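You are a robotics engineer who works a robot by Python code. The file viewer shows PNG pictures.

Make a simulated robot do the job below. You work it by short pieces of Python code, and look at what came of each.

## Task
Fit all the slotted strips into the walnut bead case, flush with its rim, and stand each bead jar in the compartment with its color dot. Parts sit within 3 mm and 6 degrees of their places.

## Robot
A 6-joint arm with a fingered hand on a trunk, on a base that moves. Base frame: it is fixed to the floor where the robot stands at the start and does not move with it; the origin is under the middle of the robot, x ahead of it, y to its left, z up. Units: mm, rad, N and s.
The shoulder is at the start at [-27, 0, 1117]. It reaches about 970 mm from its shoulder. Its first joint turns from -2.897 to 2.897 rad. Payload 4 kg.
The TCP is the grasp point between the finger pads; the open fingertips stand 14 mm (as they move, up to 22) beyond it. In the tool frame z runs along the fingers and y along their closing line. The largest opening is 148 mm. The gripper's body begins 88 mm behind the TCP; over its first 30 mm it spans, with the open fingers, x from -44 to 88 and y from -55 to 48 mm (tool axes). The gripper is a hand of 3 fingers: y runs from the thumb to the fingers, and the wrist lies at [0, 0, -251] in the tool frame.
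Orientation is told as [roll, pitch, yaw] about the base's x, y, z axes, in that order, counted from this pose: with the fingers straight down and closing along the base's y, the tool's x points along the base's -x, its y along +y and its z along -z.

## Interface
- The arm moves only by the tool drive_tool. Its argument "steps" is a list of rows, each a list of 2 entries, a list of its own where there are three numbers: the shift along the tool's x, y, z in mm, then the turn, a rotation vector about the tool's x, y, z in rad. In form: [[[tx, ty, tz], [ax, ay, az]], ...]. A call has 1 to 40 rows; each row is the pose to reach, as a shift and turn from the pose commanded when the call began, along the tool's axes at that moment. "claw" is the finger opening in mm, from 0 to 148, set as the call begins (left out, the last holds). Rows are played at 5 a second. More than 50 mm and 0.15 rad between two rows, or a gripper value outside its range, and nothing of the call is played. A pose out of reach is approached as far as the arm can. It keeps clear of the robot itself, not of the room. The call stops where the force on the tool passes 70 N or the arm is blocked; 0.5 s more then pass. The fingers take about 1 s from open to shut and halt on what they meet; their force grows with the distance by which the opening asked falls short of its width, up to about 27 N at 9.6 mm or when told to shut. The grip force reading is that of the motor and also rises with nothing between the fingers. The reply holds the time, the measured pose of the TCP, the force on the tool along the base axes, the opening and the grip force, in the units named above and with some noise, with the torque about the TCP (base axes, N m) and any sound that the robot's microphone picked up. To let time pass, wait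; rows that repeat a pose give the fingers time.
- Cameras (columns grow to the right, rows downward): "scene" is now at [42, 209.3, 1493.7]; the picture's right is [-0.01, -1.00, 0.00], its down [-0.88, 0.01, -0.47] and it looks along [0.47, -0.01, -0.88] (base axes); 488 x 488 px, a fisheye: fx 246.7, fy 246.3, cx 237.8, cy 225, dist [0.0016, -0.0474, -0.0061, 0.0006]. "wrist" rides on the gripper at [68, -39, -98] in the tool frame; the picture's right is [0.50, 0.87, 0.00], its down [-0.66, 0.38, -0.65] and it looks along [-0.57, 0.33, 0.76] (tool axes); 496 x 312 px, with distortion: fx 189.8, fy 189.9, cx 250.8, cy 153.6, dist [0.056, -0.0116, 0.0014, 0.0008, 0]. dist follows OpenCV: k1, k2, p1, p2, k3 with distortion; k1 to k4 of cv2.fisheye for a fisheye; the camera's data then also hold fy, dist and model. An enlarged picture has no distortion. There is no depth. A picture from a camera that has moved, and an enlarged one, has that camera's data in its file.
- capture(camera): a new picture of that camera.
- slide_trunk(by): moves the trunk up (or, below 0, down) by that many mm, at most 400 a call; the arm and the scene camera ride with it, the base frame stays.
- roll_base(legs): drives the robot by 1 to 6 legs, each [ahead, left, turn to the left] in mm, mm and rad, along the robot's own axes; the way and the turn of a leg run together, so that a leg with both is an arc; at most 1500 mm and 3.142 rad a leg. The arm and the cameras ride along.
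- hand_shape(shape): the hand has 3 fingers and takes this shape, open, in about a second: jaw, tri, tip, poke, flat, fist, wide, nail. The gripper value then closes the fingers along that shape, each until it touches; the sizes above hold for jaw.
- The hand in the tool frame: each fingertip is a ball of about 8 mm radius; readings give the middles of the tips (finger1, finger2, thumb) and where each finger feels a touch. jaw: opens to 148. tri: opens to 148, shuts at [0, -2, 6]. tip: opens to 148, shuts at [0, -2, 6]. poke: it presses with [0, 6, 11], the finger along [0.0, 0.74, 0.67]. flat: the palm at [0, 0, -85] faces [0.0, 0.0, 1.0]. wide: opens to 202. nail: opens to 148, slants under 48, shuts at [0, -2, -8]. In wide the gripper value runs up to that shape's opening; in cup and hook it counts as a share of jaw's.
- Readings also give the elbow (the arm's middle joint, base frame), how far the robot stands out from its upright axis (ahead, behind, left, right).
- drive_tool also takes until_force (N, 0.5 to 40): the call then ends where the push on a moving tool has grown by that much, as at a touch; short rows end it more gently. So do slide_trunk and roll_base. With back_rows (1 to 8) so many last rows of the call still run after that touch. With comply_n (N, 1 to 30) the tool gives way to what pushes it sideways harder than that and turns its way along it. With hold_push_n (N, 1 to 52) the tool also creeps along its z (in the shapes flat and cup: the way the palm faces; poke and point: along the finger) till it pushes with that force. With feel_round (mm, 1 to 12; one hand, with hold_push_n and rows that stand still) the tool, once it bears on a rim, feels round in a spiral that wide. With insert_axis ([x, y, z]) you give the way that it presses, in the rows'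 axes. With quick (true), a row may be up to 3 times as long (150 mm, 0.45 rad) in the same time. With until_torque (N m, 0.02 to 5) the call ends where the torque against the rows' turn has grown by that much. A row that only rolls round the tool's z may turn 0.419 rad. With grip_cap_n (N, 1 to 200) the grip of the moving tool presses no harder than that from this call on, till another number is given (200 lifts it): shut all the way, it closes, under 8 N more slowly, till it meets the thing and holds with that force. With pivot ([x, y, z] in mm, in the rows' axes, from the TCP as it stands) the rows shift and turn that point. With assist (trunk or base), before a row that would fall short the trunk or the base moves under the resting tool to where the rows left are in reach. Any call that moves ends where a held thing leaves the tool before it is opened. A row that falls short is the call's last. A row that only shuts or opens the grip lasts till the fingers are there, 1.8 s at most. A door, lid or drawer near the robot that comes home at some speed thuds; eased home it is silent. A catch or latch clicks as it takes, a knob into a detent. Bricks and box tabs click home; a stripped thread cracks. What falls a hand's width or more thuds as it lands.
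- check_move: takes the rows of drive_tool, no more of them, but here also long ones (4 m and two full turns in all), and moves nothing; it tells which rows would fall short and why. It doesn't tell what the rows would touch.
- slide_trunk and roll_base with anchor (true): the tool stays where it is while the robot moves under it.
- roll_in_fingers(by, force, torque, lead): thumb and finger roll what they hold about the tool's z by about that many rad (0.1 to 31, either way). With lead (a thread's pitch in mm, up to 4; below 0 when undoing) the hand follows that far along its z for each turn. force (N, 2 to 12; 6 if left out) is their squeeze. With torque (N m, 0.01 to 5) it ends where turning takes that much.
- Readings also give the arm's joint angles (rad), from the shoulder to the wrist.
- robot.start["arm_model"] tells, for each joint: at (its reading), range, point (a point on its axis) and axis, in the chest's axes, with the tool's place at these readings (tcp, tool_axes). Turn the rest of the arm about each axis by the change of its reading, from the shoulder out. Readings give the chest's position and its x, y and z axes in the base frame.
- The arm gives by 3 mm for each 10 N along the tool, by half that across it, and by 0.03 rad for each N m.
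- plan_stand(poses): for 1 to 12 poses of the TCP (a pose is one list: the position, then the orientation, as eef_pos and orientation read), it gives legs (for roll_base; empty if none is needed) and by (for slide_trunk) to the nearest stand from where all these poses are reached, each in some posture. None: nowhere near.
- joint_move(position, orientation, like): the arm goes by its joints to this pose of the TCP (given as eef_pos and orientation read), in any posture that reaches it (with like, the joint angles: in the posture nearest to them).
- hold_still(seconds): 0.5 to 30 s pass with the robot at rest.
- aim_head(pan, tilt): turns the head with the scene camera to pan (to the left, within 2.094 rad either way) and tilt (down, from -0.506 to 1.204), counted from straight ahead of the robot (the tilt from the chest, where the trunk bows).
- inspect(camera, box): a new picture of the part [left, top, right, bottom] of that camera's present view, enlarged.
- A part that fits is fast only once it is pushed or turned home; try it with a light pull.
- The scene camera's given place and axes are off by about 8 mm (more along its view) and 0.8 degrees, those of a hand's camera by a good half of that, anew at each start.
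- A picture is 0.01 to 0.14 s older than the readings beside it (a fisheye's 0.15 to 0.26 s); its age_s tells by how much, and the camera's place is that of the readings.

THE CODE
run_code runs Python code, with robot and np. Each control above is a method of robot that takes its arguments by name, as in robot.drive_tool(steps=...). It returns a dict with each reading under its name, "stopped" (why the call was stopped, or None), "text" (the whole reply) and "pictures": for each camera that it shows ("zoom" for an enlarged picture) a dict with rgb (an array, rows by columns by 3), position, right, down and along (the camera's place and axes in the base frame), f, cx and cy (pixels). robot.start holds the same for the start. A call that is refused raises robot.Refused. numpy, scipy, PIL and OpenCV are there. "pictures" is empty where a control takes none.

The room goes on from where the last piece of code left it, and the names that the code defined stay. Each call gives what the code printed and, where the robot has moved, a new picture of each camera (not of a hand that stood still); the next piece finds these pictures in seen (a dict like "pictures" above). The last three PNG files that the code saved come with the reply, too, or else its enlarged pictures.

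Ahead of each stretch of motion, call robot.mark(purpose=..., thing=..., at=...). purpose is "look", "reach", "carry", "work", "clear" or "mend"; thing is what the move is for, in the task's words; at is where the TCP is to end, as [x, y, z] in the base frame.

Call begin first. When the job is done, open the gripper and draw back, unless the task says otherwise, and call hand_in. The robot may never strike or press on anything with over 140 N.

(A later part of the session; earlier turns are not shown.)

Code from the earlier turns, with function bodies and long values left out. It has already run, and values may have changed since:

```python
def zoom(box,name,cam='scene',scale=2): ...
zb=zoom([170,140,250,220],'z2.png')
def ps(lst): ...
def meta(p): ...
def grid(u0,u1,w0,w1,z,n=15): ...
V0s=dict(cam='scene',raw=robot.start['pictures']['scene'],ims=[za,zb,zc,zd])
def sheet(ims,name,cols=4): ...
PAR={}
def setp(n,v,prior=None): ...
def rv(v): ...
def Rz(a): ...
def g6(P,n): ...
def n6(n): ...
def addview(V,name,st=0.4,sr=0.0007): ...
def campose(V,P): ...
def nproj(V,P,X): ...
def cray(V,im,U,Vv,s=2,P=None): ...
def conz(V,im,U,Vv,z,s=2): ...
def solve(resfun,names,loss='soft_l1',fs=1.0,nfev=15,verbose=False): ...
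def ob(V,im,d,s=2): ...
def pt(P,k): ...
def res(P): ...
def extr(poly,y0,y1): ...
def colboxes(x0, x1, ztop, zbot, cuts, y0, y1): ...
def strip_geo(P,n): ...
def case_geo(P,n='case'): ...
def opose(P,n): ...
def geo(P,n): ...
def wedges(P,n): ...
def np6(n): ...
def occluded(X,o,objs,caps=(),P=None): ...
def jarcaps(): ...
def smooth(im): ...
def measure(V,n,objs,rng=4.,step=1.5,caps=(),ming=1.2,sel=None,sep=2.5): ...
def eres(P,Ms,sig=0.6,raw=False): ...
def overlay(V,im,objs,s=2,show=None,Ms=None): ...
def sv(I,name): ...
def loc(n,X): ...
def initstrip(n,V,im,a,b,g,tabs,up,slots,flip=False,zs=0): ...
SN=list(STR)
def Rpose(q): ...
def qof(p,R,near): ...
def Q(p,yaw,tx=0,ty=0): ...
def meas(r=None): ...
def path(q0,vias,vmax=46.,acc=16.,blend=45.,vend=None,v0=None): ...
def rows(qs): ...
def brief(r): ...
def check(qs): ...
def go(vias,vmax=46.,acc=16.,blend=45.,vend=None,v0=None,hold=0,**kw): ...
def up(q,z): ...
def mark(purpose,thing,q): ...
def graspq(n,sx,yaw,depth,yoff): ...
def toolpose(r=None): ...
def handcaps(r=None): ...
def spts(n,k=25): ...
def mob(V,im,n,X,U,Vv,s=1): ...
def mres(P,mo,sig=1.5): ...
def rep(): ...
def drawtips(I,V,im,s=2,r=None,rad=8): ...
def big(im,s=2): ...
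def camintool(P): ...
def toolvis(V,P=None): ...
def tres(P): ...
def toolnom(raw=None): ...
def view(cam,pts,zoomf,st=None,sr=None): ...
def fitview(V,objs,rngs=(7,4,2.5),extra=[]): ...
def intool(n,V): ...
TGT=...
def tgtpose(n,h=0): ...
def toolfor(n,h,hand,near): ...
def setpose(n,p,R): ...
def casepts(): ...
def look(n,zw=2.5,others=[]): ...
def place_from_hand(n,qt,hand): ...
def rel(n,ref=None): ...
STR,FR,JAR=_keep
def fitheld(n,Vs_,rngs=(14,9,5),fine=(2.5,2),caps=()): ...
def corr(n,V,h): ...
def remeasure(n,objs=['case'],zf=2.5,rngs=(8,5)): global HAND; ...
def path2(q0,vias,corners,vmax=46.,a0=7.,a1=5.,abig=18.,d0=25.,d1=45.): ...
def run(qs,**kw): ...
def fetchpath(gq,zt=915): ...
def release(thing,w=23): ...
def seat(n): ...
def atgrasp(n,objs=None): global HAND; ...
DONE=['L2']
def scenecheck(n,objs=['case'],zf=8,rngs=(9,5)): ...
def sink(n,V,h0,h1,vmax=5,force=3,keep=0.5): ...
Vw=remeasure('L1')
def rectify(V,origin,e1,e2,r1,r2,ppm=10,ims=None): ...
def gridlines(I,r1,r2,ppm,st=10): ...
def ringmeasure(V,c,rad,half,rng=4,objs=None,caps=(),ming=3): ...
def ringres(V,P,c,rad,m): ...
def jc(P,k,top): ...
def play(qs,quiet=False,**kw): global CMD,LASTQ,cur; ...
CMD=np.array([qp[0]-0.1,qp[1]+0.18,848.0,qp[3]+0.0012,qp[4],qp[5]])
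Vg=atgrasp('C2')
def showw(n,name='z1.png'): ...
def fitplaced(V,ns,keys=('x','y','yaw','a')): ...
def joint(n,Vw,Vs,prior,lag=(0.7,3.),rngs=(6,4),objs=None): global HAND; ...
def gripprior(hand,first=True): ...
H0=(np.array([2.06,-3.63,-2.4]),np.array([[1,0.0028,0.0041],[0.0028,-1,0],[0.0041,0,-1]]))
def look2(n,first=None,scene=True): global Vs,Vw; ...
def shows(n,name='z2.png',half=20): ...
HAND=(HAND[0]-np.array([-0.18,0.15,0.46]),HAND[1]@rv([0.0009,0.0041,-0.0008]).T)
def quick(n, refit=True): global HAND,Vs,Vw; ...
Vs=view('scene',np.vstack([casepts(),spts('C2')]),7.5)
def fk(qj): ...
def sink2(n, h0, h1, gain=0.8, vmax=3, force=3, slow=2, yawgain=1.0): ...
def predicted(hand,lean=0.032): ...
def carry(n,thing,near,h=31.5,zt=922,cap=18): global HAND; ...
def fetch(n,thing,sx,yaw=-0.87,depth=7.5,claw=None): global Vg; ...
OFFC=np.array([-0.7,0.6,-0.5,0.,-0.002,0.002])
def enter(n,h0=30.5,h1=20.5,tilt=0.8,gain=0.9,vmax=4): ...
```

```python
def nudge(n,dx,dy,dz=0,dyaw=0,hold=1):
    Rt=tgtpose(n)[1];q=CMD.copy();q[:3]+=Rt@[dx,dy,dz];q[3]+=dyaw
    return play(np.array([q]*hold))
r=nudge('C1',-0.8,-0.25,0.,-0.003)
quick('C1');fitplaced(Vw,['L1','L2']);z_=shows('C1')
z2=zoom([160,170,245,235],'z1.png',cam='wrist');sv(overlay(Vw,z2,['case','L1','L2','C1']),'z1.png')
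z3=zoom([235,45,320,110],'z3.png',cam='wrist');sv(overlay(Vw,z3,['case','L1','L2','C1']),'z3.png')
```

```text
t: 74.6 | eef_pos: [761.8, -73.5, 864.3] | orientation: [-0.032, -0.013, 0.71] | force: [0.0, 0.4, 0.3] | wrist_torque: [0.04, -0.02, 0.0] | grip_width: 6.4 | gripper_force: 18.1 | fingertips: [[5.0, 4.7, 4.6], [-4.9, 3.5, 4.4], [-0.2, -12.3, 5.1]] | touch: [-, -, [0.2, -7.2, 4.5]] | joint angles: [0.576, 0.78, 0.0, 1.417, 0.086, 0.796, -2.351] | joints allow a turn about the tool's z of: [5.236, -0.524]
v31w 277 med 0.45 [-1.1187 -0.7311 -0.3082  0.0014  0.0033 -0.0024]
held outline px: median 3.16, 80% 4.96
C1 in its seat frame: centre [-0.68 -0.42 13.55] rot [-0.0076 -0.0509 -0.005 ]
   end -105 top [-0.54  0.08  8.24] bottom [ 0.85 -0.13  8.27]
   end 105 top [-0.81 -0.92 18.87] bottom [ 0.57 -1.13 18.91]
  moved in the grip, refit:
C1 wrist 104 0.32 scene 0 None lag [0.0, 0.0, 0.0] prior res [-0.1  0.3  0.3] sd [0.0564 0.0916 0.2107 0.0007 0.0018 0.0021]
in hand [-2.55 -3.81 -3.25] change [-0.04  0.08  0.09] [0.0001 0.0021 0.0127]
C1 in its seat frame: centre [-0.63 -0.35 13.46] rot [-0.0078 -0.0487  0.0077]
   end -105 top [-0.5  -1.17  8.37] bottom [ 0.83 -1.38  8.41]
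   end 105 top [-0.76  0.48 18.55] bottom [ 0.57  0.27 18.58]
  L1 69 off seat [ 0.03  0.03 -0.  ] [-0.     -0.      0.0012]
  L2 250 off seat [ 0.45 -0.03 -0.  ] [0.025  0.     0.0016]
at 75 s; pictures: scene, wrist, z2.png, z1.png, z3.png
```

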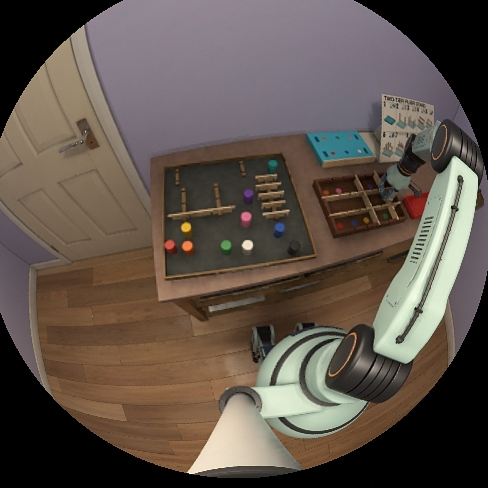

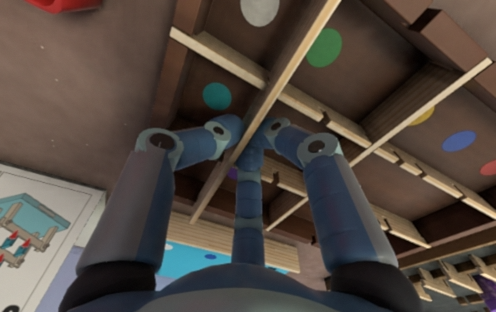

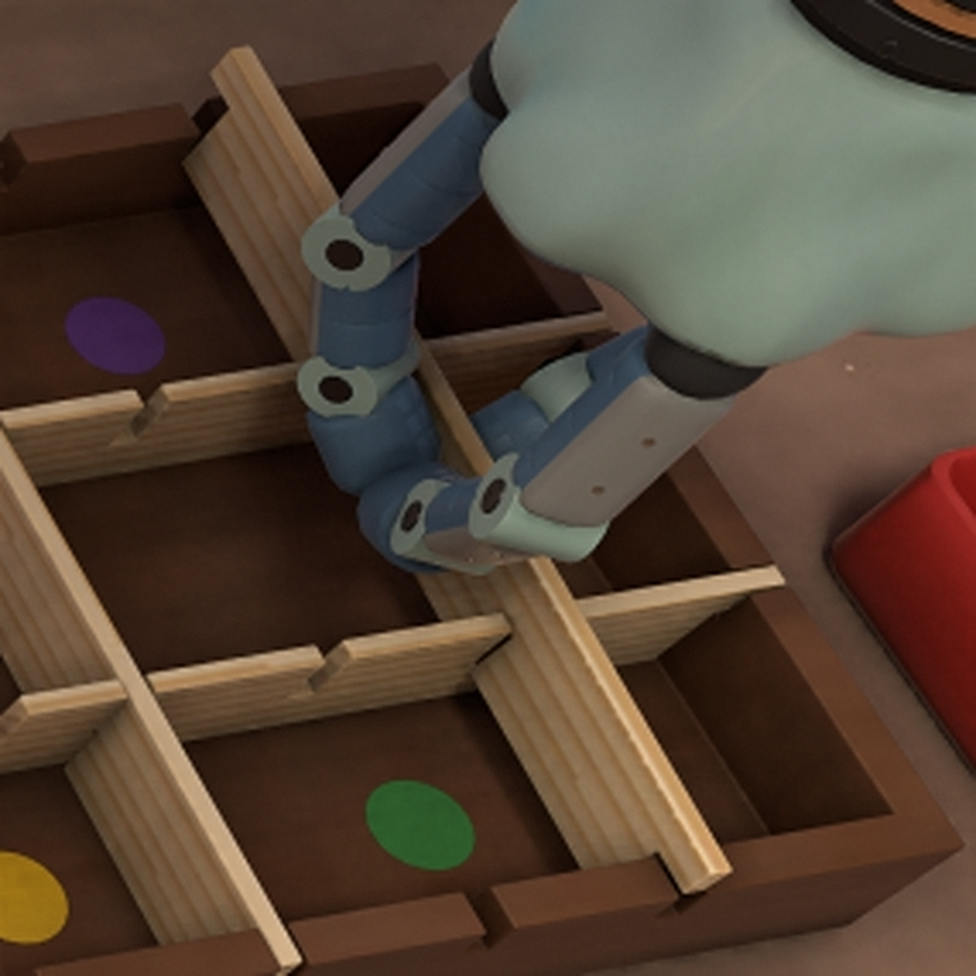

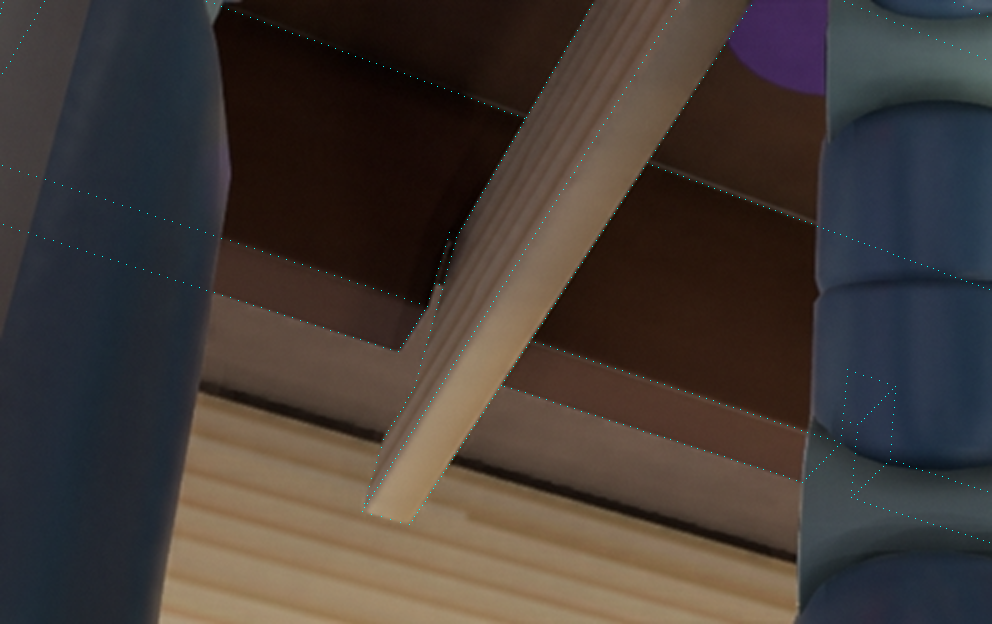

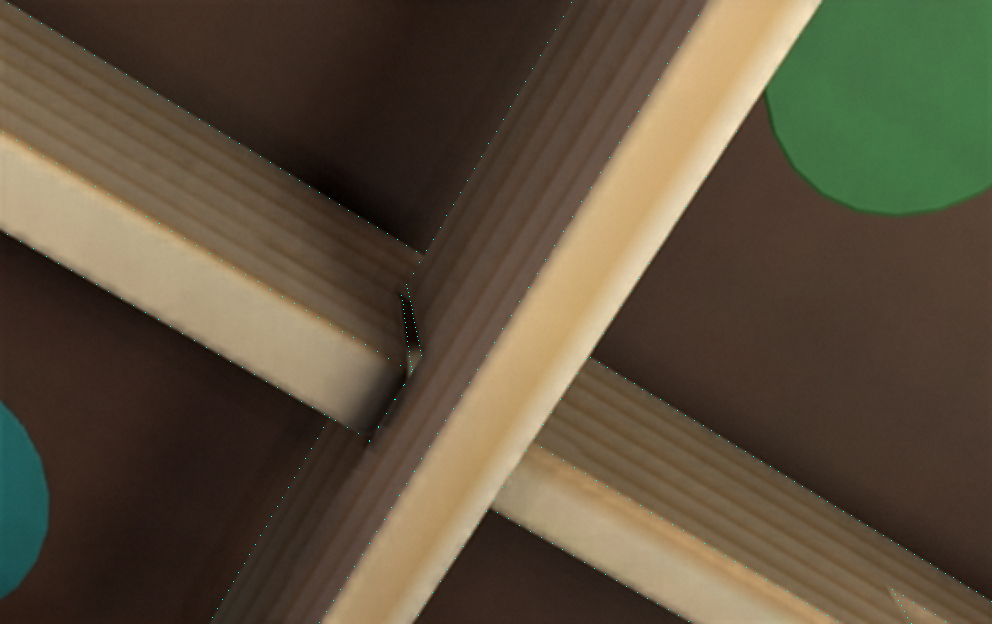

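```python
mark('mend','second cross strip',CMD)
r=nudge('C1',-0.6,0.15,3.0,0.003,hold=2)
Hs=HAND
quick('C1');z_=shows('C1');print(qof(*toolvis(Vw),CMD[3])-CMD)
z2=zoom([160,170,245,235],'z1.png',cam='wrist');sv(overlay(Vw,z2,['case','L1','L2','C1']),'z1.png')
```

```text
t: 75.0 | eef_pos: [762.2, -73.9, 866.7] | orientation: [-0.032, -0.013, 0.71] | force: [-0.2, 0.8, 0.1] | wrist_torque: [0.03, -0.02, -0.01] | grip_width: 6.4 | gripper_force: 17.5 | fingertips: [[5.0, 4.7, 4.6], [-4.9, 3.5, 4.4], [-0.2, -12.3, 5.1]] | touch: [-, -, [0.1, -7.5, 4.7]] | joint angles: [0.578, 0.773, 0.0, 1.421, 0.086, 0.798, -2.353] | joints allow a turn about the tool's z of: [5.236, -0.524]
v32w 266 med 0.45 [-0.8807  0.195  -0.7964 -0.0002  0.0013  0.0002]
held outline px: median 4.24, 80% 5.69
C1 in its seat frame: centre [-1.5  -0.1  16.73] rot [-0.0083 -0.049   0.0067]
   end -105 top [-1.37 -0.82 11.61] bottom [-0.03 -1.05 11.65]
   end 105 top [-1.63  0.62 21.85] bottom [-0.29  0.4  21.89]
  moved in the grip, refit:
C1 wrist 110 0.5 scene 0 None lag [0.0, 0.0, 0.0] prior res [-0.9  1.9  0. ] sd [0.0551 0.0951 0.2201 0.0007 0.0018 0.0021]
in hand [-2.98 -3.85 -3.16] change [-0.43 -0.03  0.09] [ 0.0353  0.0232 -0.0065]
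C1 in its seat frame: centre [-1.07 -0.14 16.65] rot [ 0.027  -0.0257  0.001 ]
   end -105 top [-1.03 -0.21 13.96] bottom [-0.33  0.53 13.98]
   end 105 top [-1.1  -0.08 19.34] bottom [-0.4   0.66 19.36]
[ 0.2252 -2.6671  0.8969 -0.0044  0.002   0.0013]
at 75 s; pictures: scene, wrist, z2.png, z1.png
```

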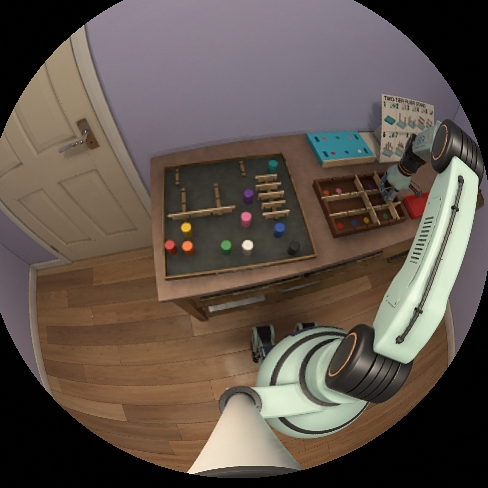

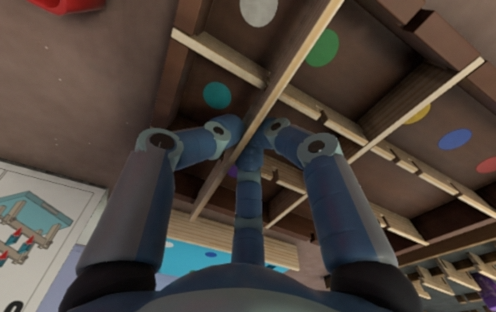

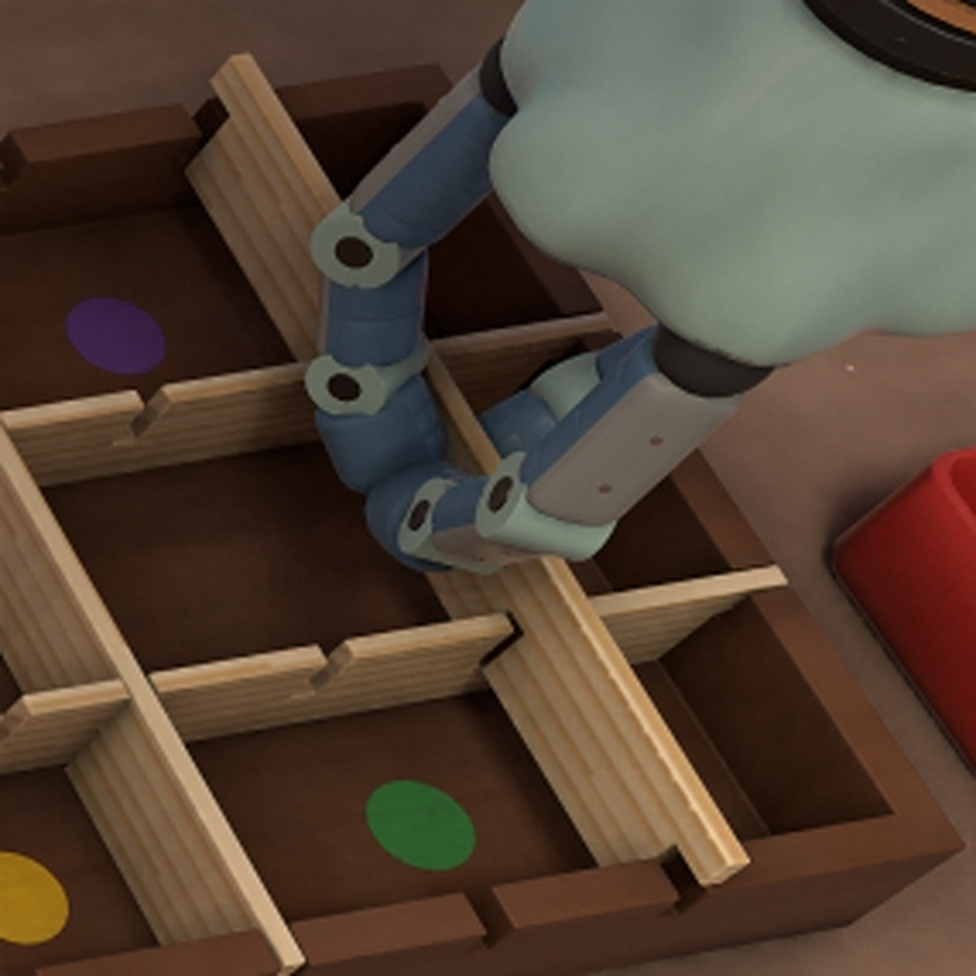

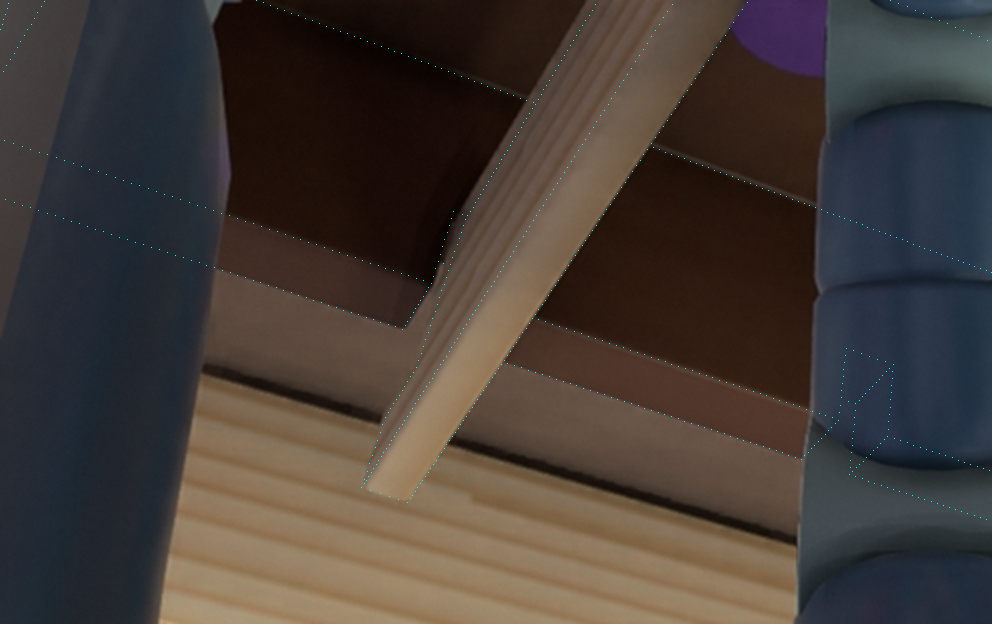

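```python
HAND=(np.array([-3.0,-4.03,-3.45]),HAND[1]@rv([0.0353,0.0232,-0.0065]).T@rv([0.0001,0.0021,0.0127]).T@rv([-0.0108,-0.052,-0.0027]).T)
H1=HAND
look2('C1');fitplaced([Vw,Vs],['L1','L2'])
sv(overlay(Vw,z2,['case','L1','L2','C1']),'z1.png');sv(overlay(Vs,z_,['case','L1','L2','C2','C1']),'z2.png')
z3=zoom([235,45,320,110],'z3.png',cam='wrist');sv(overlay(Vw,z3,['case','L1','L2','C1']),'z3.png')
```

```text
v33w 264 med 0.47 [-0.7999  0.0673 -0.8221 -0.0006  0.0007  0.0008]
v34s 809 med 0.17 [ 0.1602 -0.1637  0.2821 -0.0001  0.     -0.0001]
C1 wrist 110 0.54 scene 113 0.34 lag [0.54, -0.25, -2.79] prior res [-0.6  1.5 -0.7] sd [0.0575 0.0889 0.1524 0.0003 0.0016 0.0009]
in hand [-2.96 -4.02 -3.66] change [ 0.04  0.01 -0.21] [ 0.0255 -0.0211  0.0056]
C1 in its seat frame: centre [-1.16 -0.33 17.13] rot [ 0.0284 -0.0208  0.0015]
   end -105 top [-1.14 -0.46 14.95] bottom [-0.57  0.32 14.97]
   end 105 top [-1.18 -0.2  19.31] bottom [-0.61  0.57 19.33]
  L1 363 off seat [ 0.07 -0.06 -0.  ] [0.0086 0.     0.0014]
  L2 590 off seat [ 0.39  0.09 -0.  ] [0.0202 0.     0.0011]
at 75 s; pictures: z1.png, z2.png, z3.png
```

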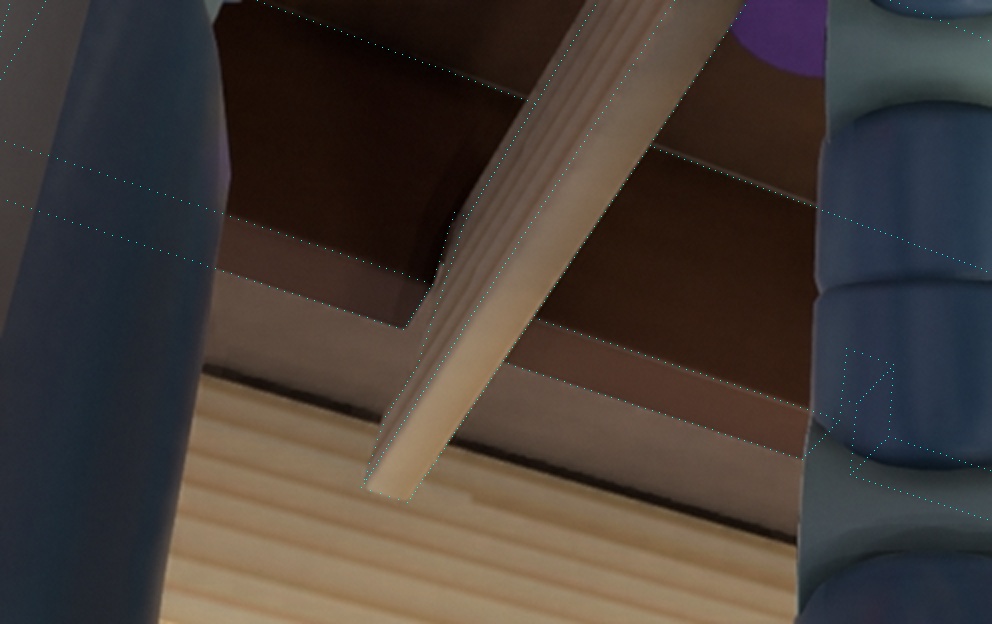

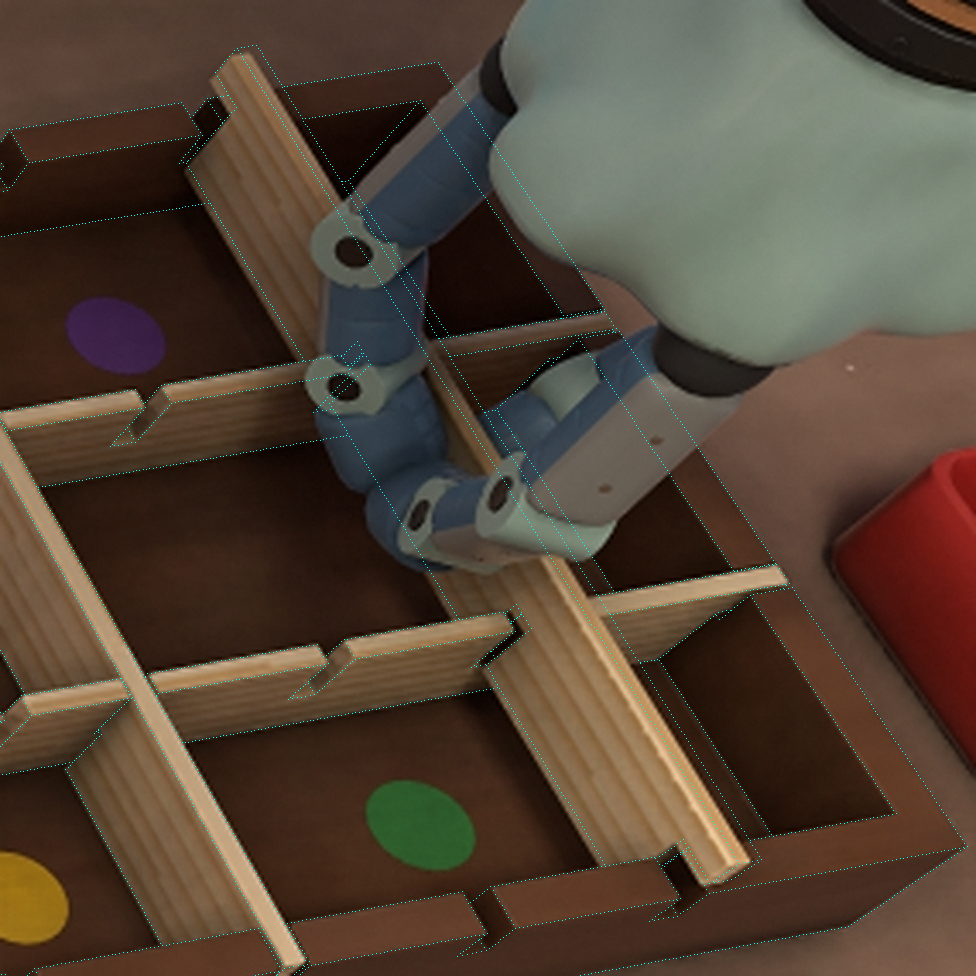

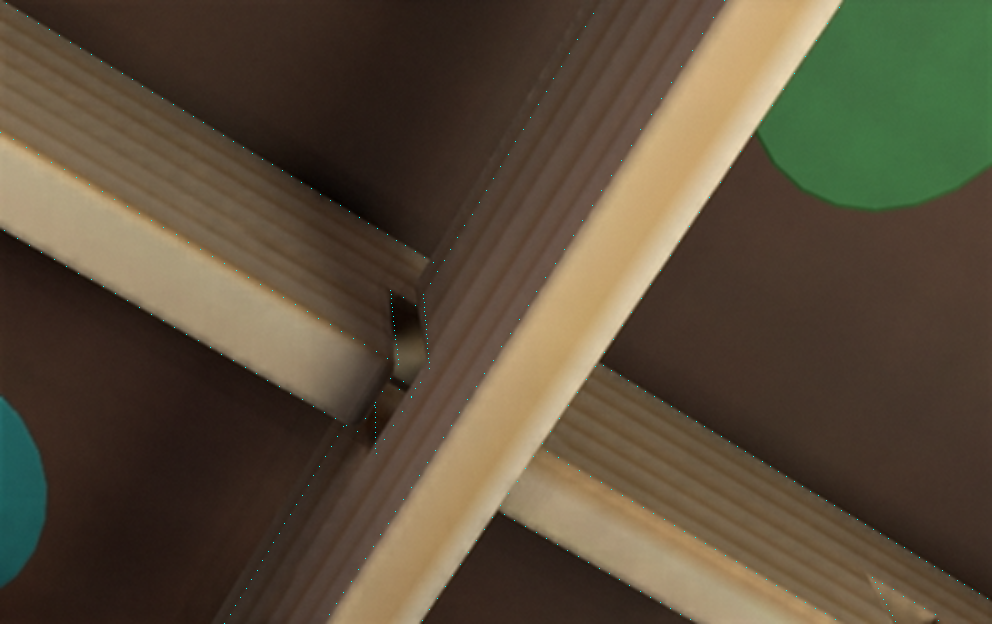

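```python
HAND=(np.array([-2.85,-3.95,-3.45]),H1[1]@rv([0,-0.022,0.003]));place_from_hand('C1',qof(*toolvis(Vw),CMD[3]),HAND);rel('C1')
def down(n,dx,dy,h1=-0.8,vmax=3,force=4,dyaw=0,first=0.7):
    pt_,Rt=tgtpose(n);h=opose(PAR,n)[0][2]-pt_[2];q1=CMD.copy();q1[:3]+=Rt@[dx,dy,-first];q1[3]+=dyaw;q=q1.copy();q[2]=CMD[2]+h1-h
    return play(np.vstack([q1,path(q1,[q],vmax=vmax,acc=1,v0=1.2,vend=2)]),until_force=force)
mark('carry','second cross strip',toolfor('C1',0,HAND,CMD[3]))
r=down('C1',0.4,0.25)
quick('C1');z_=shows('C1')
```

```text
C1 in its seat frame: centre [-1.27 -0.27 16.91] rot [ 0.0029 -0.0216 -0.0011]
   end -105 top [-1.24 -0.15 14.65] bottom [-0.65 -0.07 14.66]
   end 105 top [-1.29 -0.39 19.17] bottom [-0.7  -0.31 19.18]
t: 76.8 | eef_pos: [761.2, -72.7, 849.7] | orientation: [-0.032, -0.013, 0.71] | force: [0.1, 0.1, 1.3] | wrist_torque: [-0.01, 0.04, 0.0] | grip_width: 6.4 | gripper_force: 18.2 | fingertips: [[5.0, 4.7, 4.6], [-4.9, 3.5, 4.4], [-0.2, -12.3, 5.1]] | touch: [-, -, [-0.1, -6.3, 5.4]] | joint angles: [0.574, 0.803, 0.0, 1.419, 0.086, 0.771, -2.351] | joints allow a turn about the tool's z of: [5.236, -0.524]
v35w 249 med 0.43 [-0.1426 -0.7818  0.0586 -0.0019  0.0011 -0.0004]
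held outline px: median 1.34, 80% 2.46
C1 in its seat frame: centre [-0.64  0.14  0.23] rot [ 0.0022 -0.0187 -0.0006]
   end -105 top [-0.63  0.21 -1.72] bottom [-0.12  0.27 -1.71]
   end 105 top [-0.66  0.07  2.19] bottom [-0.15  0.14  2.19]
  moved in the grip, refit:
C1 wrist 99 0.17 scene 0 None lag [0.0, 0.0, 0.0] prior res [ 0.3 -0.   0.7] sd [0.0576 0.0979 0.2249 0.0006 0.0017 0.0021]
in hand [-2.93 -3.87 -3.24] change [-0.08  0.08  0.21] [-0.0087  0.0169  0.0004]
C1 in its seat frame: centre [-0.56  0.21  0.02] rot [-0.0064 -0.0018 -0.0003]
   end -105 top [-0.56  0.24 -0.16] bottom [-0.51  0.06 -0.16]
   end 105 top [-0.56  0.18  0.21] bottom [-0.51  0.01  0.21]
at 77 s; pictures: scene, wrist, z2.png
```

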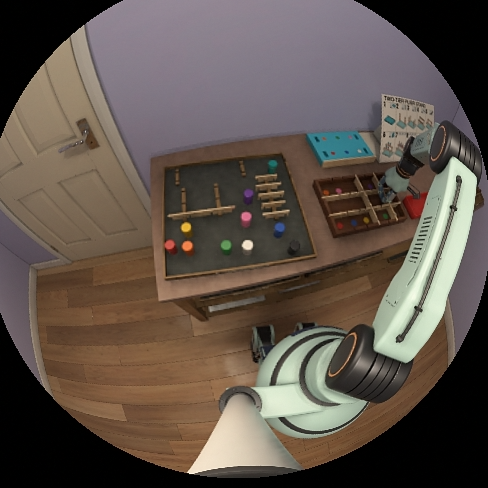

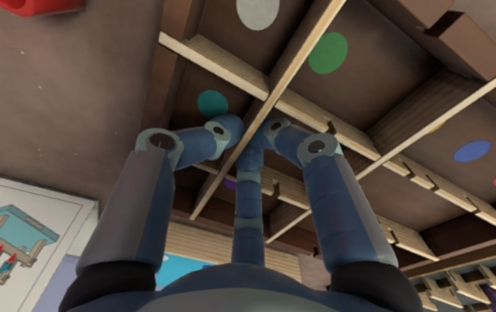

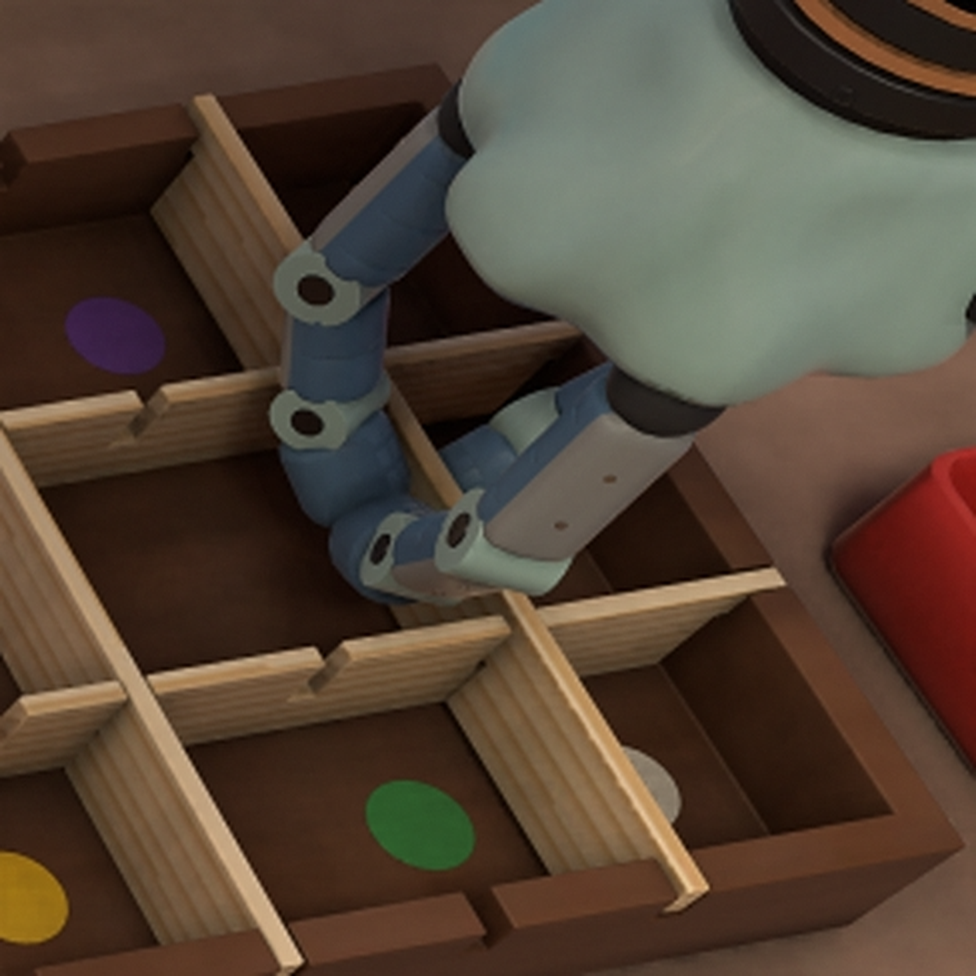

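```python
def offc(yaw):
    e=np.array([0.5,-1.2,0.6])+Rpose(Q([0,0,0],yaw))@[1.15,-0.7,0]
    return -np.array([*e,-0.004 if yaw>0 else 0.001,0,0])
DONE.append('C1');seat('C1')
release('second cross strip',20)
fetch('C3','third cross strip',-3)
OFFC=offc(0.72)
carry('C3','third cross strip',0.72)
fitplaced([Vw,Vs],['L1','L2','C1','C2'])
showw('C3');z_=shows('C3');sv(overlay(Vs,z_,['case','L1','L2','C2','C3']),'z2.png')
```

```text
t: 82.9 | eef_pos: [377.4, 448.4, 848.4] | orientation: [-0.002, -0.003, -0.877] | force: [-0.1, 0.0, 0.3] | wrist_torque: [0.03, -0.03, 0.03] | grip_width: 20.7 | gripper_force: 0.1 | fingertips: [[15.9, 8.6, 5.9], [-16.7, 9.0, 5.9], [1.2, -18.0, 5.4]] | joint angles: [-0.609, 0.723, 0.0, 1.602, -0.127, 0.709, 0.569] | joints allow a turn about the tool's z of: [2.443, -3.491]
v36w 120 med 0.11 [ 1.7762  0.3755 -0.334  -0.0009  0.0012  0.0011]
strip in tool [-3.09 -3.33 -2.92] x axis [-1.     -0.003   0.0029] vis-cmd [-0.91 -0.6  -0.93] [ 0.002   0.0002 -0.0027]
t: 84.0 | eef_pos: [377.5, 448.6, 848.8] | orientation: [0.0, -0.003, -0.877] | force: [1.0, 0.2, 0.0] | mean force: [-0.28, 0.0, 0.19] | wrist_torque: [-0.02, 0.02, -0.01] | grip_width: 5.4 | gripper_force: 18.3 | fingertips: [[5.4, 5.0, 6.3], [-6.7, 5.3, 5.5], [0.1, -12.1, 5.2]] | touch: [[2.2, 0.9, 6.2], -, [0.0, -6.1, 6.5]] | joint angles: [-0.609, 0.723, 0.0, 1.602, -0.127, 0.707, 0.569] | joints allow a turn about the tool's z of: [2.443, -3.491]
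t: 88.1 | eef_pos: [633.9, 71.4, 880.8] | orientation: [-0.037, 0.0, 0.727] | force: [0.3, 0.7, 0.6] | wrist_torque: [-0.03, 0.02, -0.04] | grip_width: 5.4 | gripper_force: 18.0 | fingertips: [[3.2, 3.8, 4.9], [-5.9, 3.3, 3.9], [0.4, -10.6, 4.8]] | touch: [-, -, [-0.4, -6.4, 5.2]] | joint angles: [0.274, 0.522, 0.0, 1.866, 0.005, 0.602, -2.016] | joints allow a turn about the tool's z of: [5.061, -0.873]
v37w 200 med 0.25 [ 0.3398  0.8066 -0.3617  0.     -0.0017  0.0012]
v38s 687 med 0.17 [-0.3129 -0.169  -0.1135  0.0002  0.0003  0.0013]
C3 wrist 112 0.29 scene 134 0.13 lag [0.11, 0.37, 2.72] prior res [-3.3  2.   1.2] sd [0.0511 0.0957 0.1753 0.0003 0.0015 0.0008]
in hand [-4.88 -3.62 -3.7 ] change [-1.79  0.45  0.61] [ 0.0031  0.0163 -0.0036]
C3 in its seat frame: centre [ 1.59  1.13 30.85] rot [ 0.0023  0.0191 -0.0057]
   end -105 top [ 1.61  1.72 32.84] bottom [ 1.09  1.79 32.85]
   end 105 top [ 1.57  0.53 28.85] bottom [ 1.05  0.6  28.85]
vis-cmd [-0.5249 -2.0996  0.5804 -0.006  -0.0025  0.0016]
  L1 337 off seat [-0.24 -0.24  0.  ] [-0.002  -0.      0.0009]
  L2 458 off seat [-0.15 -0.07  0.  ] [0.0009 0.     0.0004]
  C1 105 off seat [-0.97 -0.04 -0.  ] [-0.0066 -0.      0.0009]
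  C2 183 off seat [-0.73  0.46  0.  ] [-0.0029 -0.      0.0005]
at 88 s; pictures: scene, wrist, z1.png, z2.png
```

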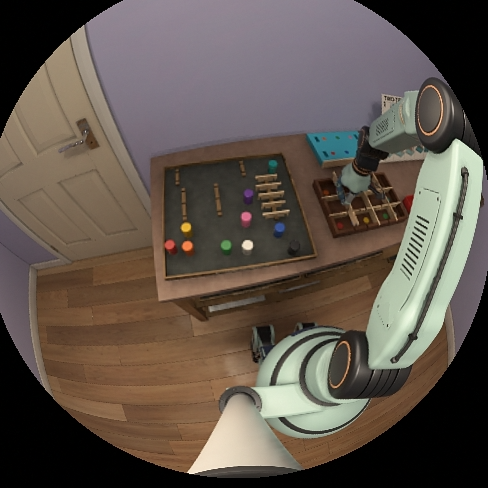

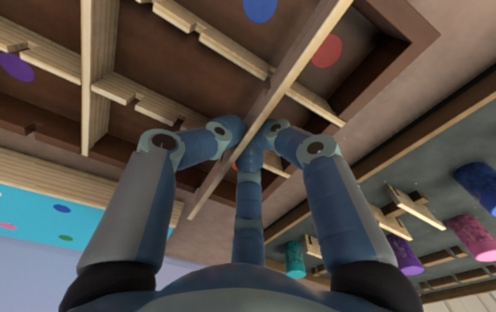

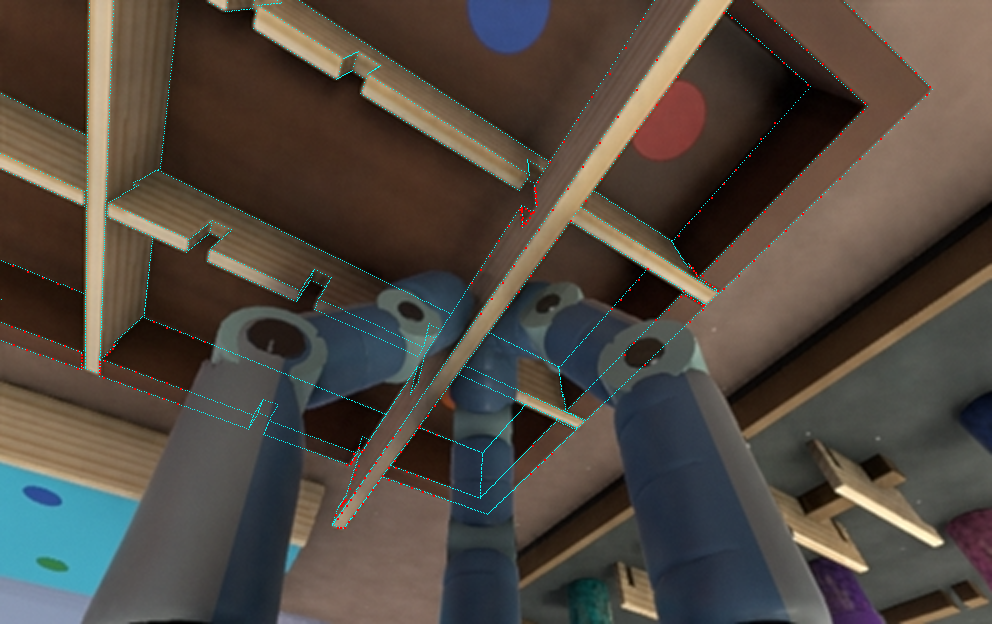

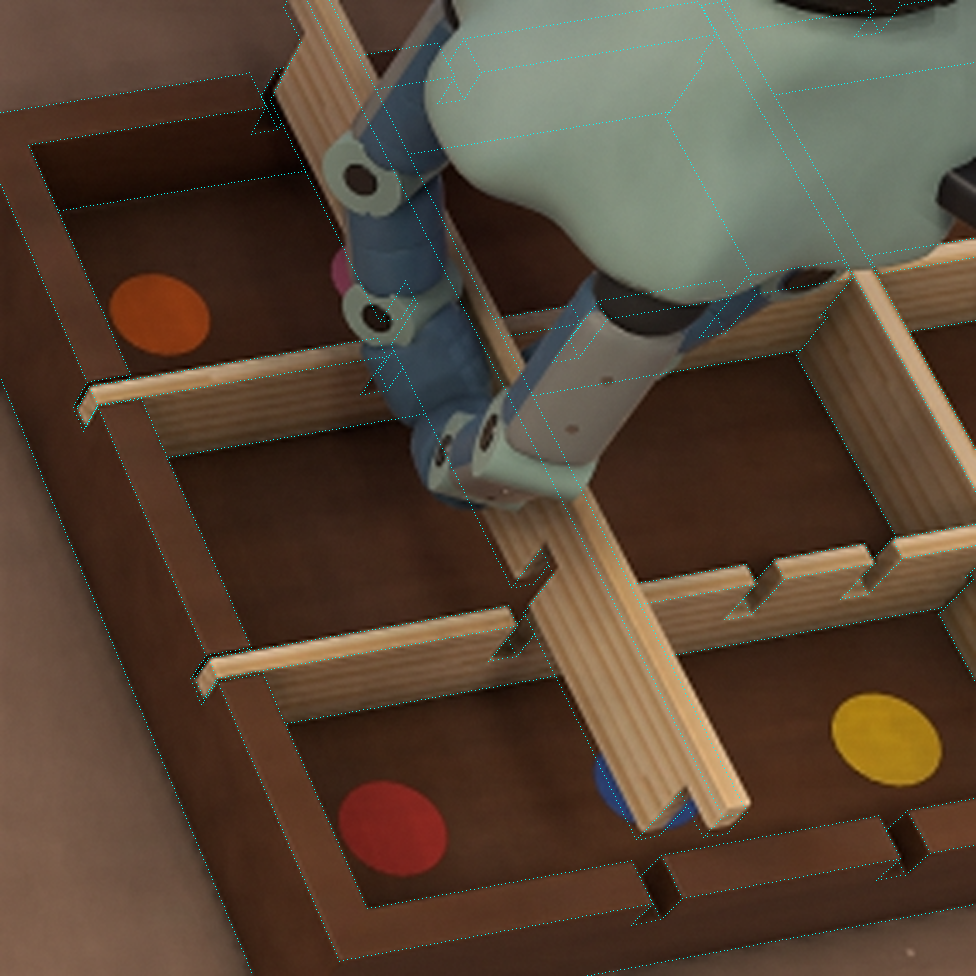

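```python
TGT['C3']=(-92.1,-0.1,np.pi/2)
r=enter('C3',h0=30.6,h1=20.5)
quick('C3');z_=shows('C3',half=22)
```

```text
t: 89.7 | eef_pos: [634.8, 68.3, 869.4] | orientation: [-0.044, -0.018, 0.736] | force: [0.4, 0.4, -0.7] | wrist_torque: [0.02, -0.01, -0.02] | grip_width: 5.4 | gripper_force: 17.8 | fingertips: [[3.2, 3.8, 4.9], [-5.9, 3.3, 3.9], [0.4, -10.6, 4.8]] | touch: [-, -, [0.1, -6.1, 5.4]] | joint angles: [0.279, 0.534, 0.0, 1.885, 0.017, 0.552, -2.039] | joints allow a turn about the tool's z of: [5.061, -0.873]
v39w 204 med 0.36 [-0.515   0.35    0.2719  0.0007 -0.001   0.0007]
held outline px: median 0.22, 80% 2.62
C3 in its seat frame: centre [ 0.21 -0.4  20.25] rot [-0.0014  0.002   0.002 ]
   end -105 top [ 0.21 -0.6  20.46] bottom [ 0.15 -0.64 20.46]
   end 105 top [ 0.21 -0.19 20.04] bottom [ 0.15 -0.23 20.04]
  moved in the grip, refit:
C3 wrist 110 0.27 scene 0 None lag [0.0, 0.0, 0.0] prior res [-0.1  0.4  0.9] sd [0.0552 0.1096 0.2429 0.0007 0.002  0.0022]
in hand [-4.88 -3.53 -3.49] change [0.   0.08 0.22] [-0.0031 -0.0021 -0.0011]
C3 in its seat frame: centre [ 0.21 -0.32 20.03] rot [-0.0045 -0.0001  0.0009]
   end -105 top [ 0.21 -0.41 20.02] bottom [ 0.21 -0.53 20.02]
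   end 105 top [ 0.21 -0.23 20.04] bottom [ 0.21 -0.35 20.04]
at 90 s; pictures: scene, wrist, z2.png
```

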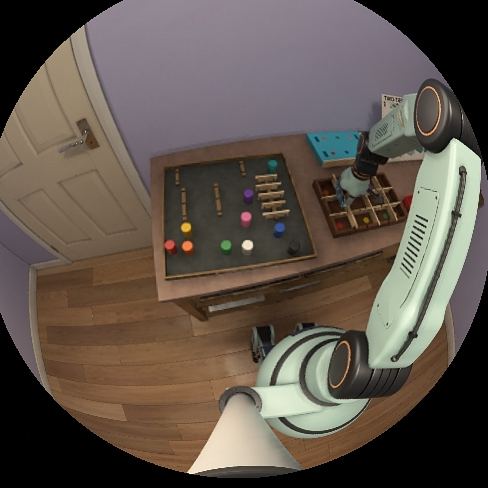

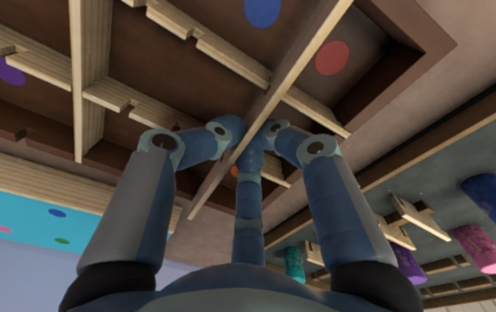

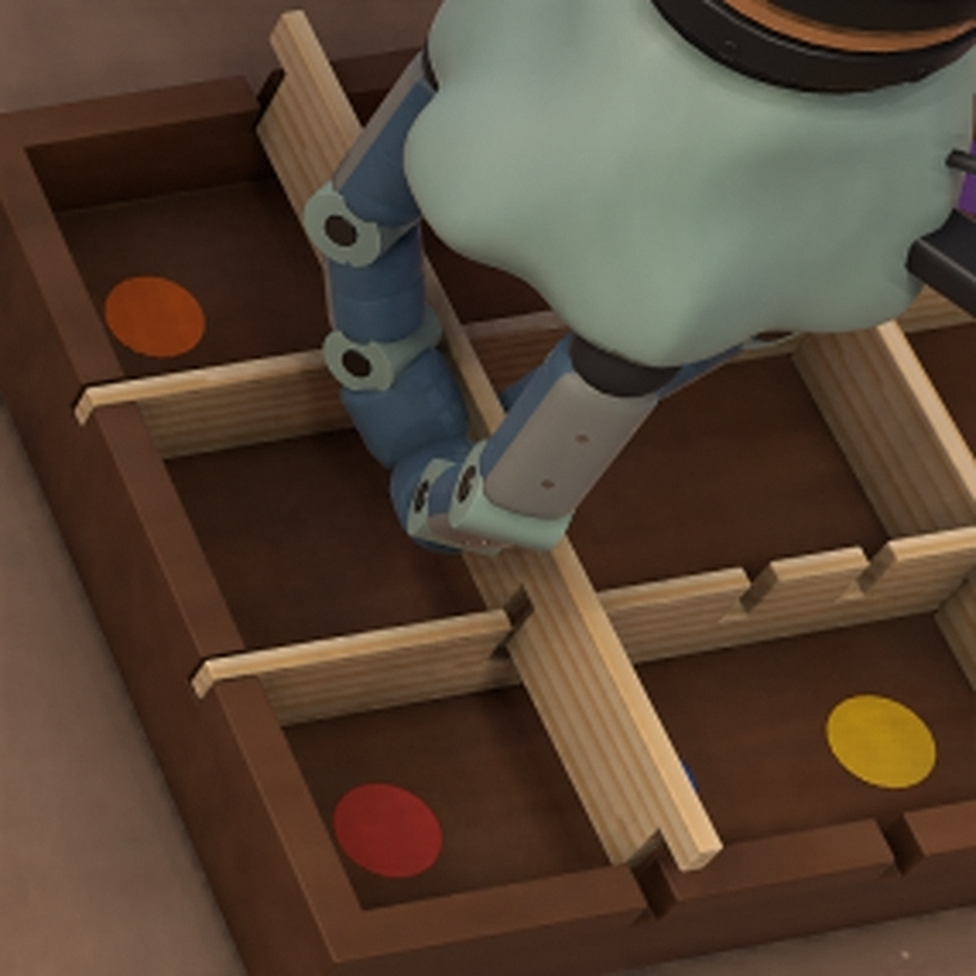

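```python
r=down('C3',-0.2,0.25,first=1.2)
quick('C3');z_=shows('C3',half=22)
```

```text
t: 91.8 | eef_pos: [634.0, 69.2, 849.7] | orientation: [-0.041, -0.02, 0.737] | force: [0.9, 0.3, 1.3] | wrist_torque: [0.05, 0.01, -0.01] | grip_width: 5.3 | gripper_force: 17.6 | fingertips: [[3.2, 3.8, 4.9], [-5.9, 3.3, 3.9], [0.4, -10.6, 4.8]] | touch: [-, -, [-0.2, -5.6, 4.7]] | joint angles: [0.278, 0.576, 0.0, 1.887, 0.017, 0.51, -2.039] | joints allow a turn about the tool's z of: [5.061, -0.873]
v40w 202 med 0.37 [ 0.1857 -1.0413 -0.4713  0.0003 -0.0016  0.0009]
held outline px: median 0.22, 80% 0.38
C3 in its seat frame: centre [ 0.01 -0.48  0.19] rot [-0.0041  0.0011  0.0024]
   end -105 top [ 0.01 -0.73  0.3 ] bottom [-0.02 -0.84  0.3 ]
   end 105 top [ 0.01 -0.23  0.08] bottom [-0.02 -0.34  0.08]
at 92 s; pictures: scene, wrist, z2.png
```

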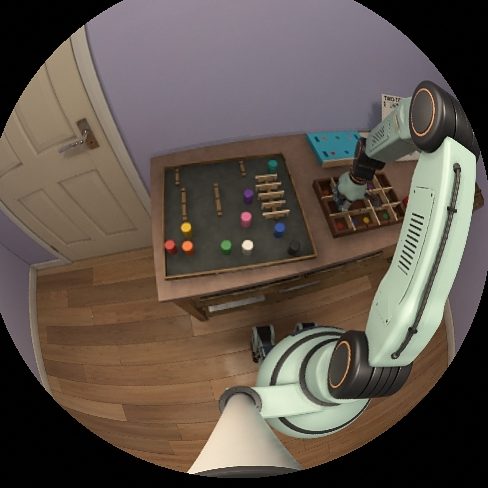

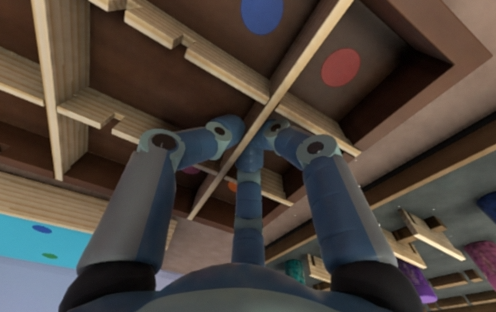

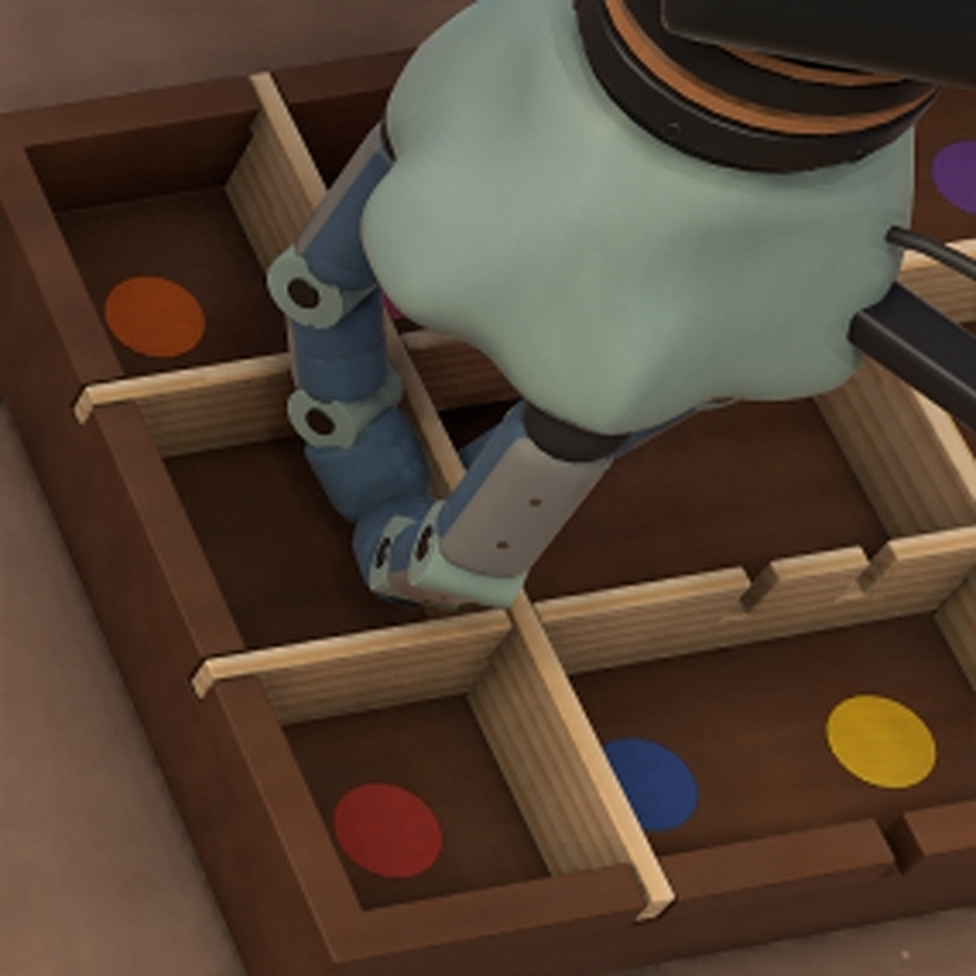

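```python
bot=conz(V0s,zb,690,772,823.3);o,d=cray(V0s,zb,688,745);s_=((bot-o)[:2]@d[:2])/(d[:2]@d[:2]);print('bar top z',(o+d*s_)[2],loc('S5',bot),loc('S5',conz(V0s,zb,717,753,823.3)))
def handpts(q,w,r=None):
    R=Rpose(q);out=[];rr=w/2+8
    for an in (30,150,270):
        e=np.array([np.cos(np.radians(an)),np.sin(np.radians(an)),0]);k=[e*rr+[0,0,6],e*(rr+11-0.15*max(0,rr-19))+[0,0,-14],e*(0.62*rr+38.5)+[0,0,-39],e*38+[0,0,-95]]
        for a_,b_,r0,r1 in zip(k[:-1],k[1:],(8.5,10,11),(10,10,11)):
            for t in np.linspace(0,1,12): out.append([*(q[:3]+R@(a_+(b_-a_)*t)),r0+(r1-r0)*t])
    return np.array(out)
def jarclear(q,w,J,skip=None):
    Hh=handpts(q,w);res={}
    for k,c in J.items():
        if k==skip: continue
        dr=np.maximum(np.linalg.norm(Hh[:,:2]-c[:2],axis=1)-14.7,0);dz=np.maximum(Hh[:,2]-c[2],0);res[k]=float((np.hypot(dr,dz)-Hh[:,3]).min())
    k=min(res,key=res.get) if res else None
    return (k,round(res[k],1)) if res else (None,99)
for n in ('S5','S4','S3','S2','S1'):
    print(n,jarclear(graspq(n,-1,-0.87,7,-3.9),20,JAR))
def grasp60(n,sx,depth,turn=-np.pi/3):
    q=graspq(n,sx,-0.87,depth,3.9);q[3]+=turn;return q
print(jarclear(grasp60('S1',-1,7),20,JAR))
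```

```text
bar top z 837.0347066834694 [ -4.6438 -13.7533 -27.4555] [  5.2997 -13.8076 -27.4562]
S5 ('blue', 2.9)
S4 ('purple', 15.7)
S3 ('purple', 22.6)
S2 ('teal', 26.4)
S1 ('teal', -7.1)
('teal', 8.3)
at 92 s; pictures: none, as the robot has not moved
```

```python
DONE.append('C3');seat('C3')
release('third cross strip',20)
fetch('S5','short slotted strip',-1,depth=5)
zz=zoom([170,50,330,190],'z1.png',cam='wrist');sv(overlay(Vg,zz,[k for k in SN if k not in DONE]),'z1.png')
```

```text
t: 97.5 | eef_pos: [491.4, 248.6, 851.3] | orientation: [0.0, -0.006, -0.88] | force: [-0.3, -0.4, 0.1] | wrist_torque: [-0.01, 0.05, -0.01] | grip_width: 20.2 | gripper_force: 0.2 | fingertips: [[16.4, 8.4, 6.1], [-16.2, 9.0, 5.8], [0.3, -18.6, 5.9]] | joint angles: [-0.194, 0.522, 0.0, 1.995, -0.068, 0.489, 0.12] | joints allow a turn about the tool's z of: [2.793, -3.142]
v41w 219 med 0.22 [ 1.8568 -0.2103 -0.354   0.0004  0.0015  0.0004]
strip in tool [-0.75 -3.8   0.5 ] x axis [-1.     -0.0008  0.0025] vis-cmd [-0.33 -0.55  0.01] [-0.0002  0.0007 -0.0037]
at 97 s; pictures: scene, wrist, z1.png
```

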